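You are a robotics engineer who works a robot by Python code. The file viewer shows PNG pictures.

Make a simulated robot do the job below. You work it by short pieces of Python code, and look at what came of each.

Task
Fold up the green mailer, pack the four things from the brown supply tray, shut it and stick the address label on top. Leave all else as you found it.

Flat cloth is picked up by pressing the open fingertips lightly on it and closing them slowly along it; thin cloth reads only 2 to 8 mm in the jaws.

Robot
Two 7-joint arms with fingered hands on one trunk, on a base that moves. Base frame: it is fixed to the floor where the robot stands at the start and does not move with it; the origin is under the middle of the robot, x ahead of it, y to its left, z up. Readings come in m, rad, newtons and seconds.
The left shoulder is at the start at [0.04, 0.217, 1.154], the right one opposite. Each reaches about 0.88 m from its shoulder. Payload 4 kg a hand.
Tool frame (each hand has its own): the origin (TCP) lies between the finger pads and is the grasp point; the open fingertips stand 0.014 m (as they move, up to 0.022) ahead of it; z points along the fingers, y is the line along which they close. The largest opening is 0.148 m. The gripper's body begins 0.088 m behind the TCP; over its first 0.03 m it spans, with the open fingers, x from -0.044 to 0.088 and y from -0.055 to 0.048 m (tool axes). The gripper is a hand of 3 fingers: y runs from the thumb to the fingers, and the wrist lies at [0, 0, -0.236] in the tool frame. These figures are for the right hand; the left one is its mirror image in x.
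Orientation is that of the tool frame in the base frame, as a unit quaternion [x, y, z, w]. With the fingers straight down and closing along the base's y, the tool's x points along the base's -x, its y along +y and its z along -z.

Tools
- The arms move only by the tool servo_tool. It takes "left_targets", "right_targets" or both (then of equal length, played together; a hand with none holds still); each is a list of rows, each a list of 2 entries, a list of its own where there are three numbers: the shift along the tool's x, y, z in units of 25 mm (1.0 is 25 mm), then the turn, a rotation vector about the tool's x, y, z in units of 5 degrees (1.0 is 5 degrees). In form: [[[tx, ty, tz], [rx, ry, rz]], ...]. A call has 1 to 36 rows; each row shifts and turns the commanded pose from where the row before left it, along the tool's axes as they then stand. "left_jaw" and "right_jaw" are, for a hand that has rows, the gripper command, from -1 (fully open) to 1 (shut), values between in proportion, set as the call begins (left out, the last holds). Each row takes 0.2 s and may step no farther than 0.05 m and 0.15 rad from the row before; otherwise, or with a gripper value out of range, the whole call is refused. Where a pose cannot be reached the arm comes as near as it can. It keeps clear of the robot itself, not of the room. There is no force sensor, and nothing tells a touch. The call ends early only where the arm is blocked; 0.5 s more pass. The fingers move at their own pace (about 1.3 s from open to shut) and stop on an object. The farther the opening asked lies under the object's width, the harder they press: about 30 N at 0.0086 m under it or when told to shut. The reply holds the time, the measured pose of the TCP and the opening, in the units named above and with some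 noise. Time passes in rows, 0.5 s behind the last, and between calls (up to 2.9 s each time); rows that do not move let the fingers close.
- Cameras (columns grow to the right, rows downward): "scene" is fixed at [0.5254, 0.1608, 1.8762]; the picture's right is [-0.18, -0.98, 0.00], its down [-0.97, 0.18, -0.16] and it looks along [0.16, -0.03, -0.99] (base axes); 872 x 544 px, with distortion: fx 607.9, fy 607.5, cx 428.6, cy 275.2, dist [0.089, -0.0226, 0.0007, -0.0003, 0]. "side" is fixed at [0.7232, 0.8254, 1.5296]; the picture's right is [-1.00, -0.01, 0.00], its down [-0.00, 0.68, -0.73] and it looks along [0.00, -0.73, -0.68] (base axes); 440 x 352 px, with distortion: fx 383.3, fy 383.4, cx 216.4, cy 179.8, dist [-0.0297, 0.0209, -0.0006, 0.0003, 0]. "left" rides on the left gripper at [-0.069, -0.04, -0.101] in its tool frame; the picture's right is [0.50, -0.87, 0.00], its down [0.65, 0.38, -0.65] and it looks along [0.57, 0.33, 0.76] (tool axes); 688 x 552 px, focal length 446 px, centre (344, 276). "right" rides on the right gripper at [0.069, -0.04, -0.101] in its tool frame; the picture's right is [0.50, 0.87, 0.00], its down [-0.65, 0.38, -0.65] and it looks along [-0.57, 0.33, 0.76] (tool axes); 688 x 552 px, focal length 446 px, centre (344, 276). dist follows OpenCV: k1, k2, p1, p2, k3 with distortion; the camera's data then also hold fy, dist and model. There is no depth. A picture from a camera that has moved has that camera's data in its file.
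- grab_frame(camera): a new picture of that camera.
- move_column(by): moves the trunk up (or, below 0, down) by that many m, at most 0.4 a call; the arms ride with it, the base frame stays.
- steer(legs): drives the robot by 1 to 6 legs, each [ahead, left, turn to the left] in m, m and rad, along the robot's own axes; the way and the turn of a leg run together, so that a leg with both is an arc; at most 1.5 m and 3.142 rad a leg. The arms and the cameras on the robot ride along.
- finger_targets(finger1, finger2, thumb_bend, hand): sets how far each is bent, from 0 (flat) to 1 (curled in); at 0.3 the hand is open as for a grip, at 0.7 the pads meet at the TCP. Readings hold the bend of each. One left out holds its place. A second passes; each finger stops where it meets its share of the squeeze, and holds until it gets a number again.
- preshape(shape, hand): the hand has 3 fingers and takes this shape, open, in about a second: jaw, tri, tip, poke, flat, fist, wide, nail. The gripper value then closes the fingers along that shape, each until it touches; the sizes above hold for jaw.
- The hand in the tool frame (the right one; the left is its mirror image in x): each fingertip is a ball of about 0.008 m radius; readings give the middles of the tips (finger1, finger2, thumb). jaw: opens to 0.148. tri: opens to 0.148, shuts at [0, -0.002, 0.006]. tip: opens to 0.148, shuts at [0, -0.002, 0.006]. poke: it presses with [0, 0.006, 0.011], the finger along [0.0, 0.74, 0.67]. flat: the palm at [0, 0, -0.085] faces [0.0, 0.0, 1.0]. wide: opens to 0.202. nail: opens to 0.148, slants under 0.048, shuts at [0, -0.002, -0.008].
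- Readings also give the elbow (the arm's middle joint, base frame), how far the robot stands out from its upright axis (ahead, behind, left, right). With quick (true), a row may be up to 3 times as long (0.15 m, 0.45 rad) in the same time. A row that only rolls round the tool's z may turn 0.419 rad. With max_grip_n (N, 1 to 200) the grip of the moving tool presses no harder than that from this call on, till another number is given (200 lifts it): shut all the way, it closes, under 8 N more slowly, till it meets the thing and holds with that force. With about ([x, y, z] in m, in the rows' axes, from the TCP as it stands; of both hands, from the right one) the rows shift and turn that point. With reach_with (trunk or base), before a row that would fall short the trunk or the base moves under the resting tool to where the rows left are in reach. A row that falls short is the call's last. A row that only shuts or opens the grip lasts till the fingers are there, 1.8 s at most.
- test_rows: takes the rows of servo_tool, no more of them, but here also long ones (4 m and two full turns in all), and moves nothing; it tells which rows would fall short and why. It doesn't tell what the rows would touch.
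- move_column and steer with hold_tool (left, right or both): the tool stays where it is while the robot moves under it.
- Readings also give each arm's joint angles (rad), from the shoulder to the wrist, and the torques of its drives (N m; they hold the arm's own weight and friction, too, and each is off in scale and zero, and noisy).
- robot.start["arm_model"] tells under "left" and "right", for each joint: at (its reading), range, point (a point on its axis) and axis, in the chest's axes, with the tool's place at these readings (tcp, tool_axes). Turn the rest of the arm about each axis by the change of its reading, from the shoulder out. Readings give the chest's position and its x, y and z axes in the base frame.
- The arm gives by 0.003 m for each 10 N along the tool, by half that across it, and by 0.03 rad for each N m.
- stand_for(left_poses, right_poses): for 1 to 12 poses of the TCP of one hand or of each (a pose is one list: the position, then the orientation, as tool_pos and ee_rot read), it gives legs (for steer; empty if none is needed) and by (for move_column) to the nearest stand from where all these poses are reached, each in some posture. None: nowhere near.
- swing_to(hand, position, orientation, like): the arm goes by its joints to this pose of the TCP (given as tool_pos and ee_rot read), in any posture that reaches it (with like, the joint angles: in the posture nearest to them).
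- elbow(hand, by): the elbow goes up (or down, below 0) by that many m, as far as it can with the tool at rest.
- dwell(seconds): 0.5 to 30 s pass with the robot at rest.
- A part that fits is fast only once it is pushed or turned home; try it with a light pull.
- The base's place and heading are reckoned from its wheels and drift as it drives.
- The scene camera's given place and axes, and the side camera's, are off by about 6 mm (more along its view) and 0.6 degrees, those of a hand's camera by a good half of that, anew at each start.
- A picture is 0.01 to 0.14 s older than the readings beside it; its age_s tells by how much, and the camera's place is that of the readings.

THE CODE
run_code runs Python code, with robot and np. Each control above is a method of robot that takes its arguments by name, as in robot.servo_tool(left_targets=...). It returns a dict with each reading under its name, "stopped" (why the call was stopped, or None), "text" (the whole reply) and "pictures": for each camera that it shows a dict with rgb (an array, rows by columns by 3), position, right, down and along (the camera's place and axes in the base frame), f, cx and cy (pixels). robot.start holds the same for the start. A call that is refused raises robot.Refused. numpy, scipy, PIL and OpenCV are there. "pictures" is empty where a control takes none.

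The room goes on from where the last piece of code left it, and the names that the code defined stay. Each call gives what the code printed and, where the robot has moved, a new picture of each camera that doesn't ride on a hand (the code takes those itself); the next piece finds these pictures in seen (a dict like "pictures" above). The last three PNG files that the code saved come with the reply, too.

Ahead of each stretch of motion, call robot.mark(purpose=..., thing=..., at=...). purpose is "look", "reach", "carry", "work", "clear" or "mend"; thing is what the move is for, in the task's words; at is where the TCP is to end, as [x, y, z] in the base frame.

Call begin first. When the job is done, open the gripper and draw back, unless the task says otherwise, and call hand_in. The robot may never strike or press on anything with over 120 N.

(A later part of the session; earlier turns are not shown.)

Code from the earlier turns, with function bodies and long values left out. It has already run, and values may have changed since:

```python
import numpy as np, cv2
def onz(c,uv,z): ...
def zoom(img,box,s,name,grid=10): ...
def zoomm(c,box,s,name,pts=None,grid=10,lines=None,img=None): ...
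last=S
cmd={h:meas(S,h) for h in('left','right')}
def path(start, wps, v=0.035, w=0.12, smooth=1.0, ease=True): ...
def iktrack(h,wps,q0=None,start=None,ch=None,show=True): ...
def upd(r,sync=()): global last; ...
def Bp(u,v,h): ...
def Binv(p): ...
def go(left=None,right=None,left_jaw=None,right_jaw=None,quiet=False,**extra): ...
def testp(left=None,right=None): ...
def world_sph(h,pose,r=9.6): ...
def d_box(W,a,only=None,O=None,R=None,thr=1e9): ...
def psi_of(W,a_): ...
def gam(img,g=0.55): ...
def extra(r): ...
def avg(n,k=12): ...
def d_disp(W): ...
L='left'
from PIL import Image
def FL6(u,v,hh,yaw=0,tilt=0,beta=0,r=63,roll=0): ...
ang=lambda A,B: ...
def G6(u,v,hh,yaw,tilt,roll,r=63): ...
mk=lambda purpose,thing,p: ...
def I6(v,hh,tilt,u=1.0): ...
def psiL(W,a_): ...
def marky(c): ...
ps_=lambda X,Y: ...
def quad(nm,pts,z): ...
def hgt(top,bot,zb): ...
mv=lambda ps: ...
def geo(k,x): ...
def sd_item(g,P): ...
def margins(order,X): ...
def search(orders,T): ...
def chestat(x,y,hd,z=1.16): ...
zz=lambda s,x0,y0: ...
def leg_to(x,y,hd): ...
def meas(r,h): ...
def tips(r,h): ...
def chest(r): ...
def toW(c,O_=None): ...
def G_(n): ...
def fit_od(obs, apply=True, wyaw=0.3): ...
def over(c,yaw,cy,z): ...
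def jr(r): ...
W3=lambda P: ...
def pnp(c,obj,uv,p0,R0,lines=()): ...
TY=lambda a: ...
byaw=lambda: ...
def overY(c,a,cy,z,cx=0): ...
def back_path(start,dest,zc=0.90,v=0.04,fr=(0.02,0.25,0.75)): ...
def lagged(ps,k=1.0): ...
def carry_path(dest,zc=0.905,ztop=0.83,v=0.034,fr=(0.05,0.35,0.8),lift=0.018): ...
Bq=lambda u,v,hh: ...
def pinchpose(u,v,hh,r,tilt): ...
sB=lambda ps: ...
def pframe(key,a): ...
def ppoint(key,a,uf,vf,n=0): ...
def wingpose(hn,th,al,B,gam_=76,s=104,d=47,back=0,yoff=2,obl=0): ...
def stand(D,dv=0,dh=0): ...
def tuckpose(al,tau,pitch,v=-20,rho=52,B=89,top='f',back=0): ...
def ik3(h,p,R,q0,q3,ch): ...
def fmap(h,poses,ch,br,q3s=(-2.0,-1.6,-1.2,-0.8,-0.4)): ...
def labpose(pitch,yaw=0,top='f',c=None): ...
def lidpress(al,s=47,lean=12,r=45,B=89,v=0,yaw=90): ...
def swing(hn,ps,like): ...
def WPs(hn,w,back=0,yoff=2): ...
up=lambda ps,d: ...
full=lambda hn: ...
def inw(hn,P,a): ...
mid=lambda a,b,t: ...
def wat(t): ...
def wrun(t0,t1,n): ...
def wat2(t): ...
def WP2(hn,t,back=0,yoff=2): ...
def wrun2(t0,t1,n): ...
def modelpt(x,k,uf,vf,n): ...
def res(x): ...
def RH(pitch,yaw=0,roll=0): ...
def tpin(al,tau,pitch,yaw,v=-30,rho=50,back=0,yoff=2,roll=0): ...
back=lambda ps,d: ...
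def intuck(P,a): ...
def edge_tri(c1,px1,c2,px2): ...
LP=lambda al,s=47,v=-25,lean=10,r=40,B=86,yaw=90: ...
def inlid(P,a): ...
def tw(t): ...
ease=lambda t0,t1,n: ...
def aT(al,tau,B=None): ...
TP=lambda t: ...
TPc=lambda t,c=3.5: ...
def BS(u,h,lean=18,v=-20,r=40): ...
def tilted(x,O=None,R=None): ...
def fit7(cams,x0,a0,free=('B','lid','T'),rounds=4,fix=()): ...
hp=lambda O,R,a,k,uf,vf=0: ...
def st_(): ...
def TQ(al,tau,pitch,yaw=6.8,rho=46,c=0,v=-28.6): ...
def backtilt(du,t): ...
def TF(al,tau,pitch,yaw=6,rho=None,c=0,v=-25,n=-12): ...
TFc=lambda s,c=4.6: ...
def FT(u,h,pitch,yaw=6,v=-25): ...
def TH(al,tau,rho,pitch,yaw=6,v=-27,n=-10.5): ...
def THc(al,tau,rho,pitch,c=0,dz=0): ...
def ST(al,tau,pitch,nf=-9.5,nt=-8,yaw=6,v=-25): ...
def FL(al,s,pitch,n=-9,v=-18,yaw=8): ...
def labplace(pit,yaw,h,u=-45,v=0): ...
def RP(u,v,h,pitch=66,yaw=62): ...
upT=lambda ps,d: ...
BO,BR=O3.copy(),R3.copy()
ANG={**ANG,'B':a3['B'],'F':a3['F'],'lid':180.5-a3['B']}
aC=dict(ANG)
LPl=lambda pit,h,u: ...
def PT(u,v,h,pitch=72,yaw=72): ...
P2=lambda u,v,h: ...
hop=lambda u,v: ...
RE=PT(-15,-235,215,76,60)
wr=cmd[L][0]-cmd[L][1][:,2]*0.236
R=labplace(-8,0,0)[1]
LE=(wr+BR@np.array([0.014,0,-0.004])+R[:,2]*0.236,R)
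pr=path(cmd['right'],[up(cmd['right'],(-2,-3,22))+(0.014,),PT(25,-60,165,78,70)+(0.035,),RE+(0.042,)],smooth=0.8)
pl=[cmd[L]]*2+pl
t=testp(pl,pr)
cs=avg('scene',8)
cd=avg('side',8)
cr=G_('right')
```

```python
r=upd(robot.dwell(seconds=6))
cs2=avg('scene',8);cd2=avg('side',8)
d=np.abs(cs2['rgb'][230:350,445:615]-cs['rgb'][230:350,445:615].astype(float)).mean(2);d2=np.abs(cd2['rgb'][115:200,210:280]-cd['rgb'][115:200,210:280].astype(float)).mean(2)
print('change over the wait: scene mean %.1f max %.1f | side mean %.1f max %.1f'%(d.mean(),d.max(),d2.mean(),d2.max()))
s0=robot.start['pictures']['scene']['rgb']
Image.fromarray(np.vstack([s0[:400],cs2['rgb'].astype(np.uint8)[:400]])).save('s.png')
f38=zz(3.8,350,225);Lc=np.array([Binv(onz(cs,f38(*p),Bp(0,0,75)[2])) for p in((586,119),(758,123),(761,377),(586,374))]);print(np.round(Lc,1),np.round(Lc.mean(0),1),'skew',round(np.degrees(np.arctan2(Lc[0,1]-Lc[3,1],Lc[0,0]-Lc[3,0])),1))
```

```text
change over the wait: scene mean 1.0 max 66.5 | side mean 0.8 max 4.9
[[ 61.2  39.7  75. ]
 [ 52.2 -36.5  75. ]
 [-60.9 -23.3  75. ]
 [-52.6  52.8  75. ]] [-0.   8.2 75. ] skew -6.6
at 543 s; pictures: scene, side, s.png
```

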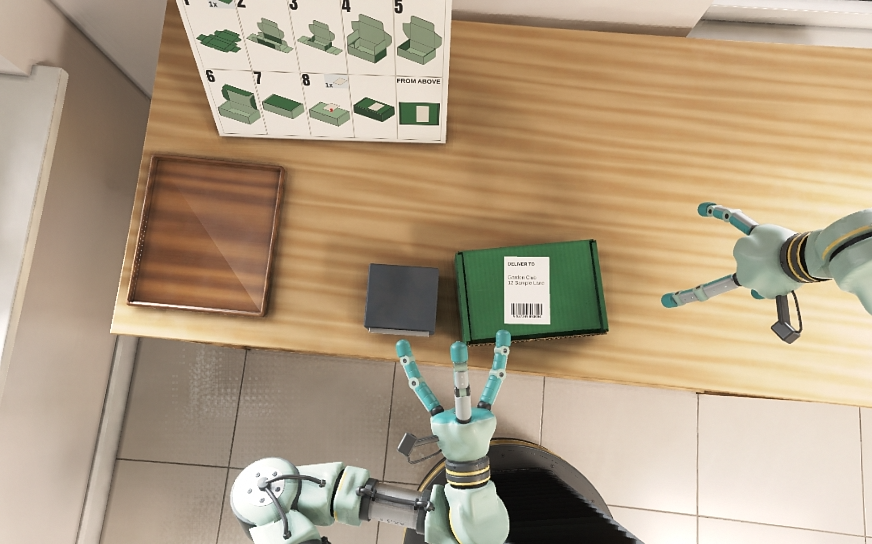

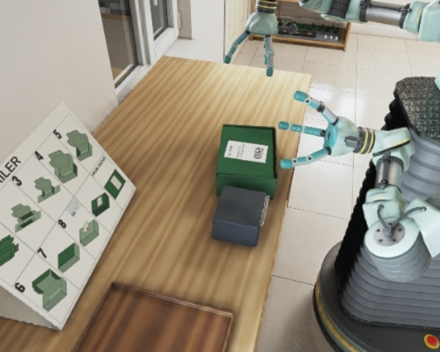

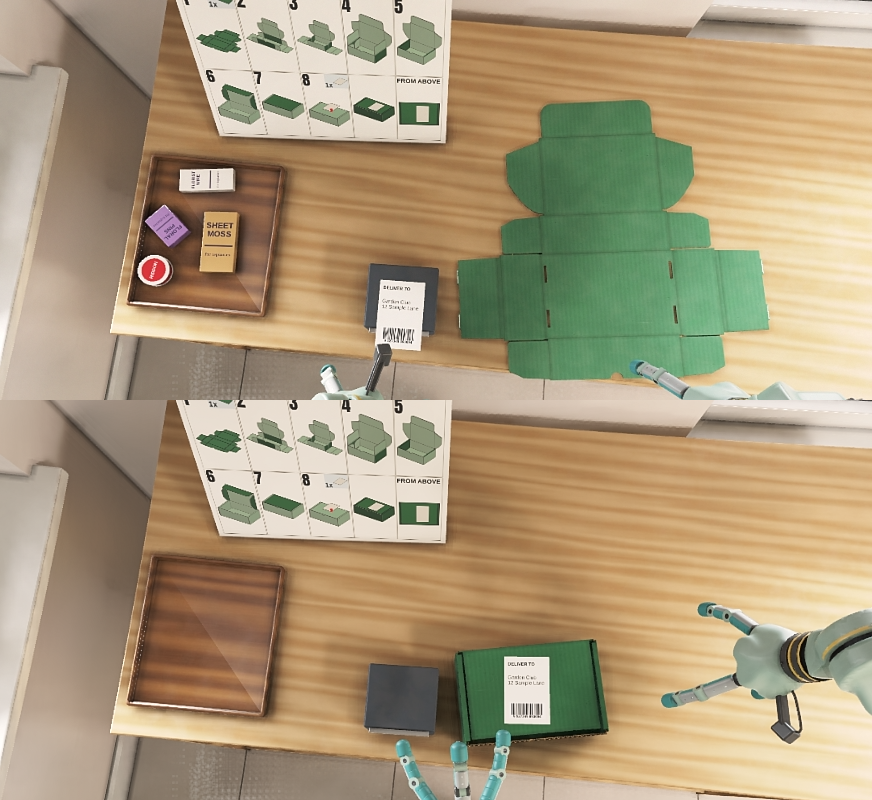

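Request:
hand_in()

```text
Handed in.
```

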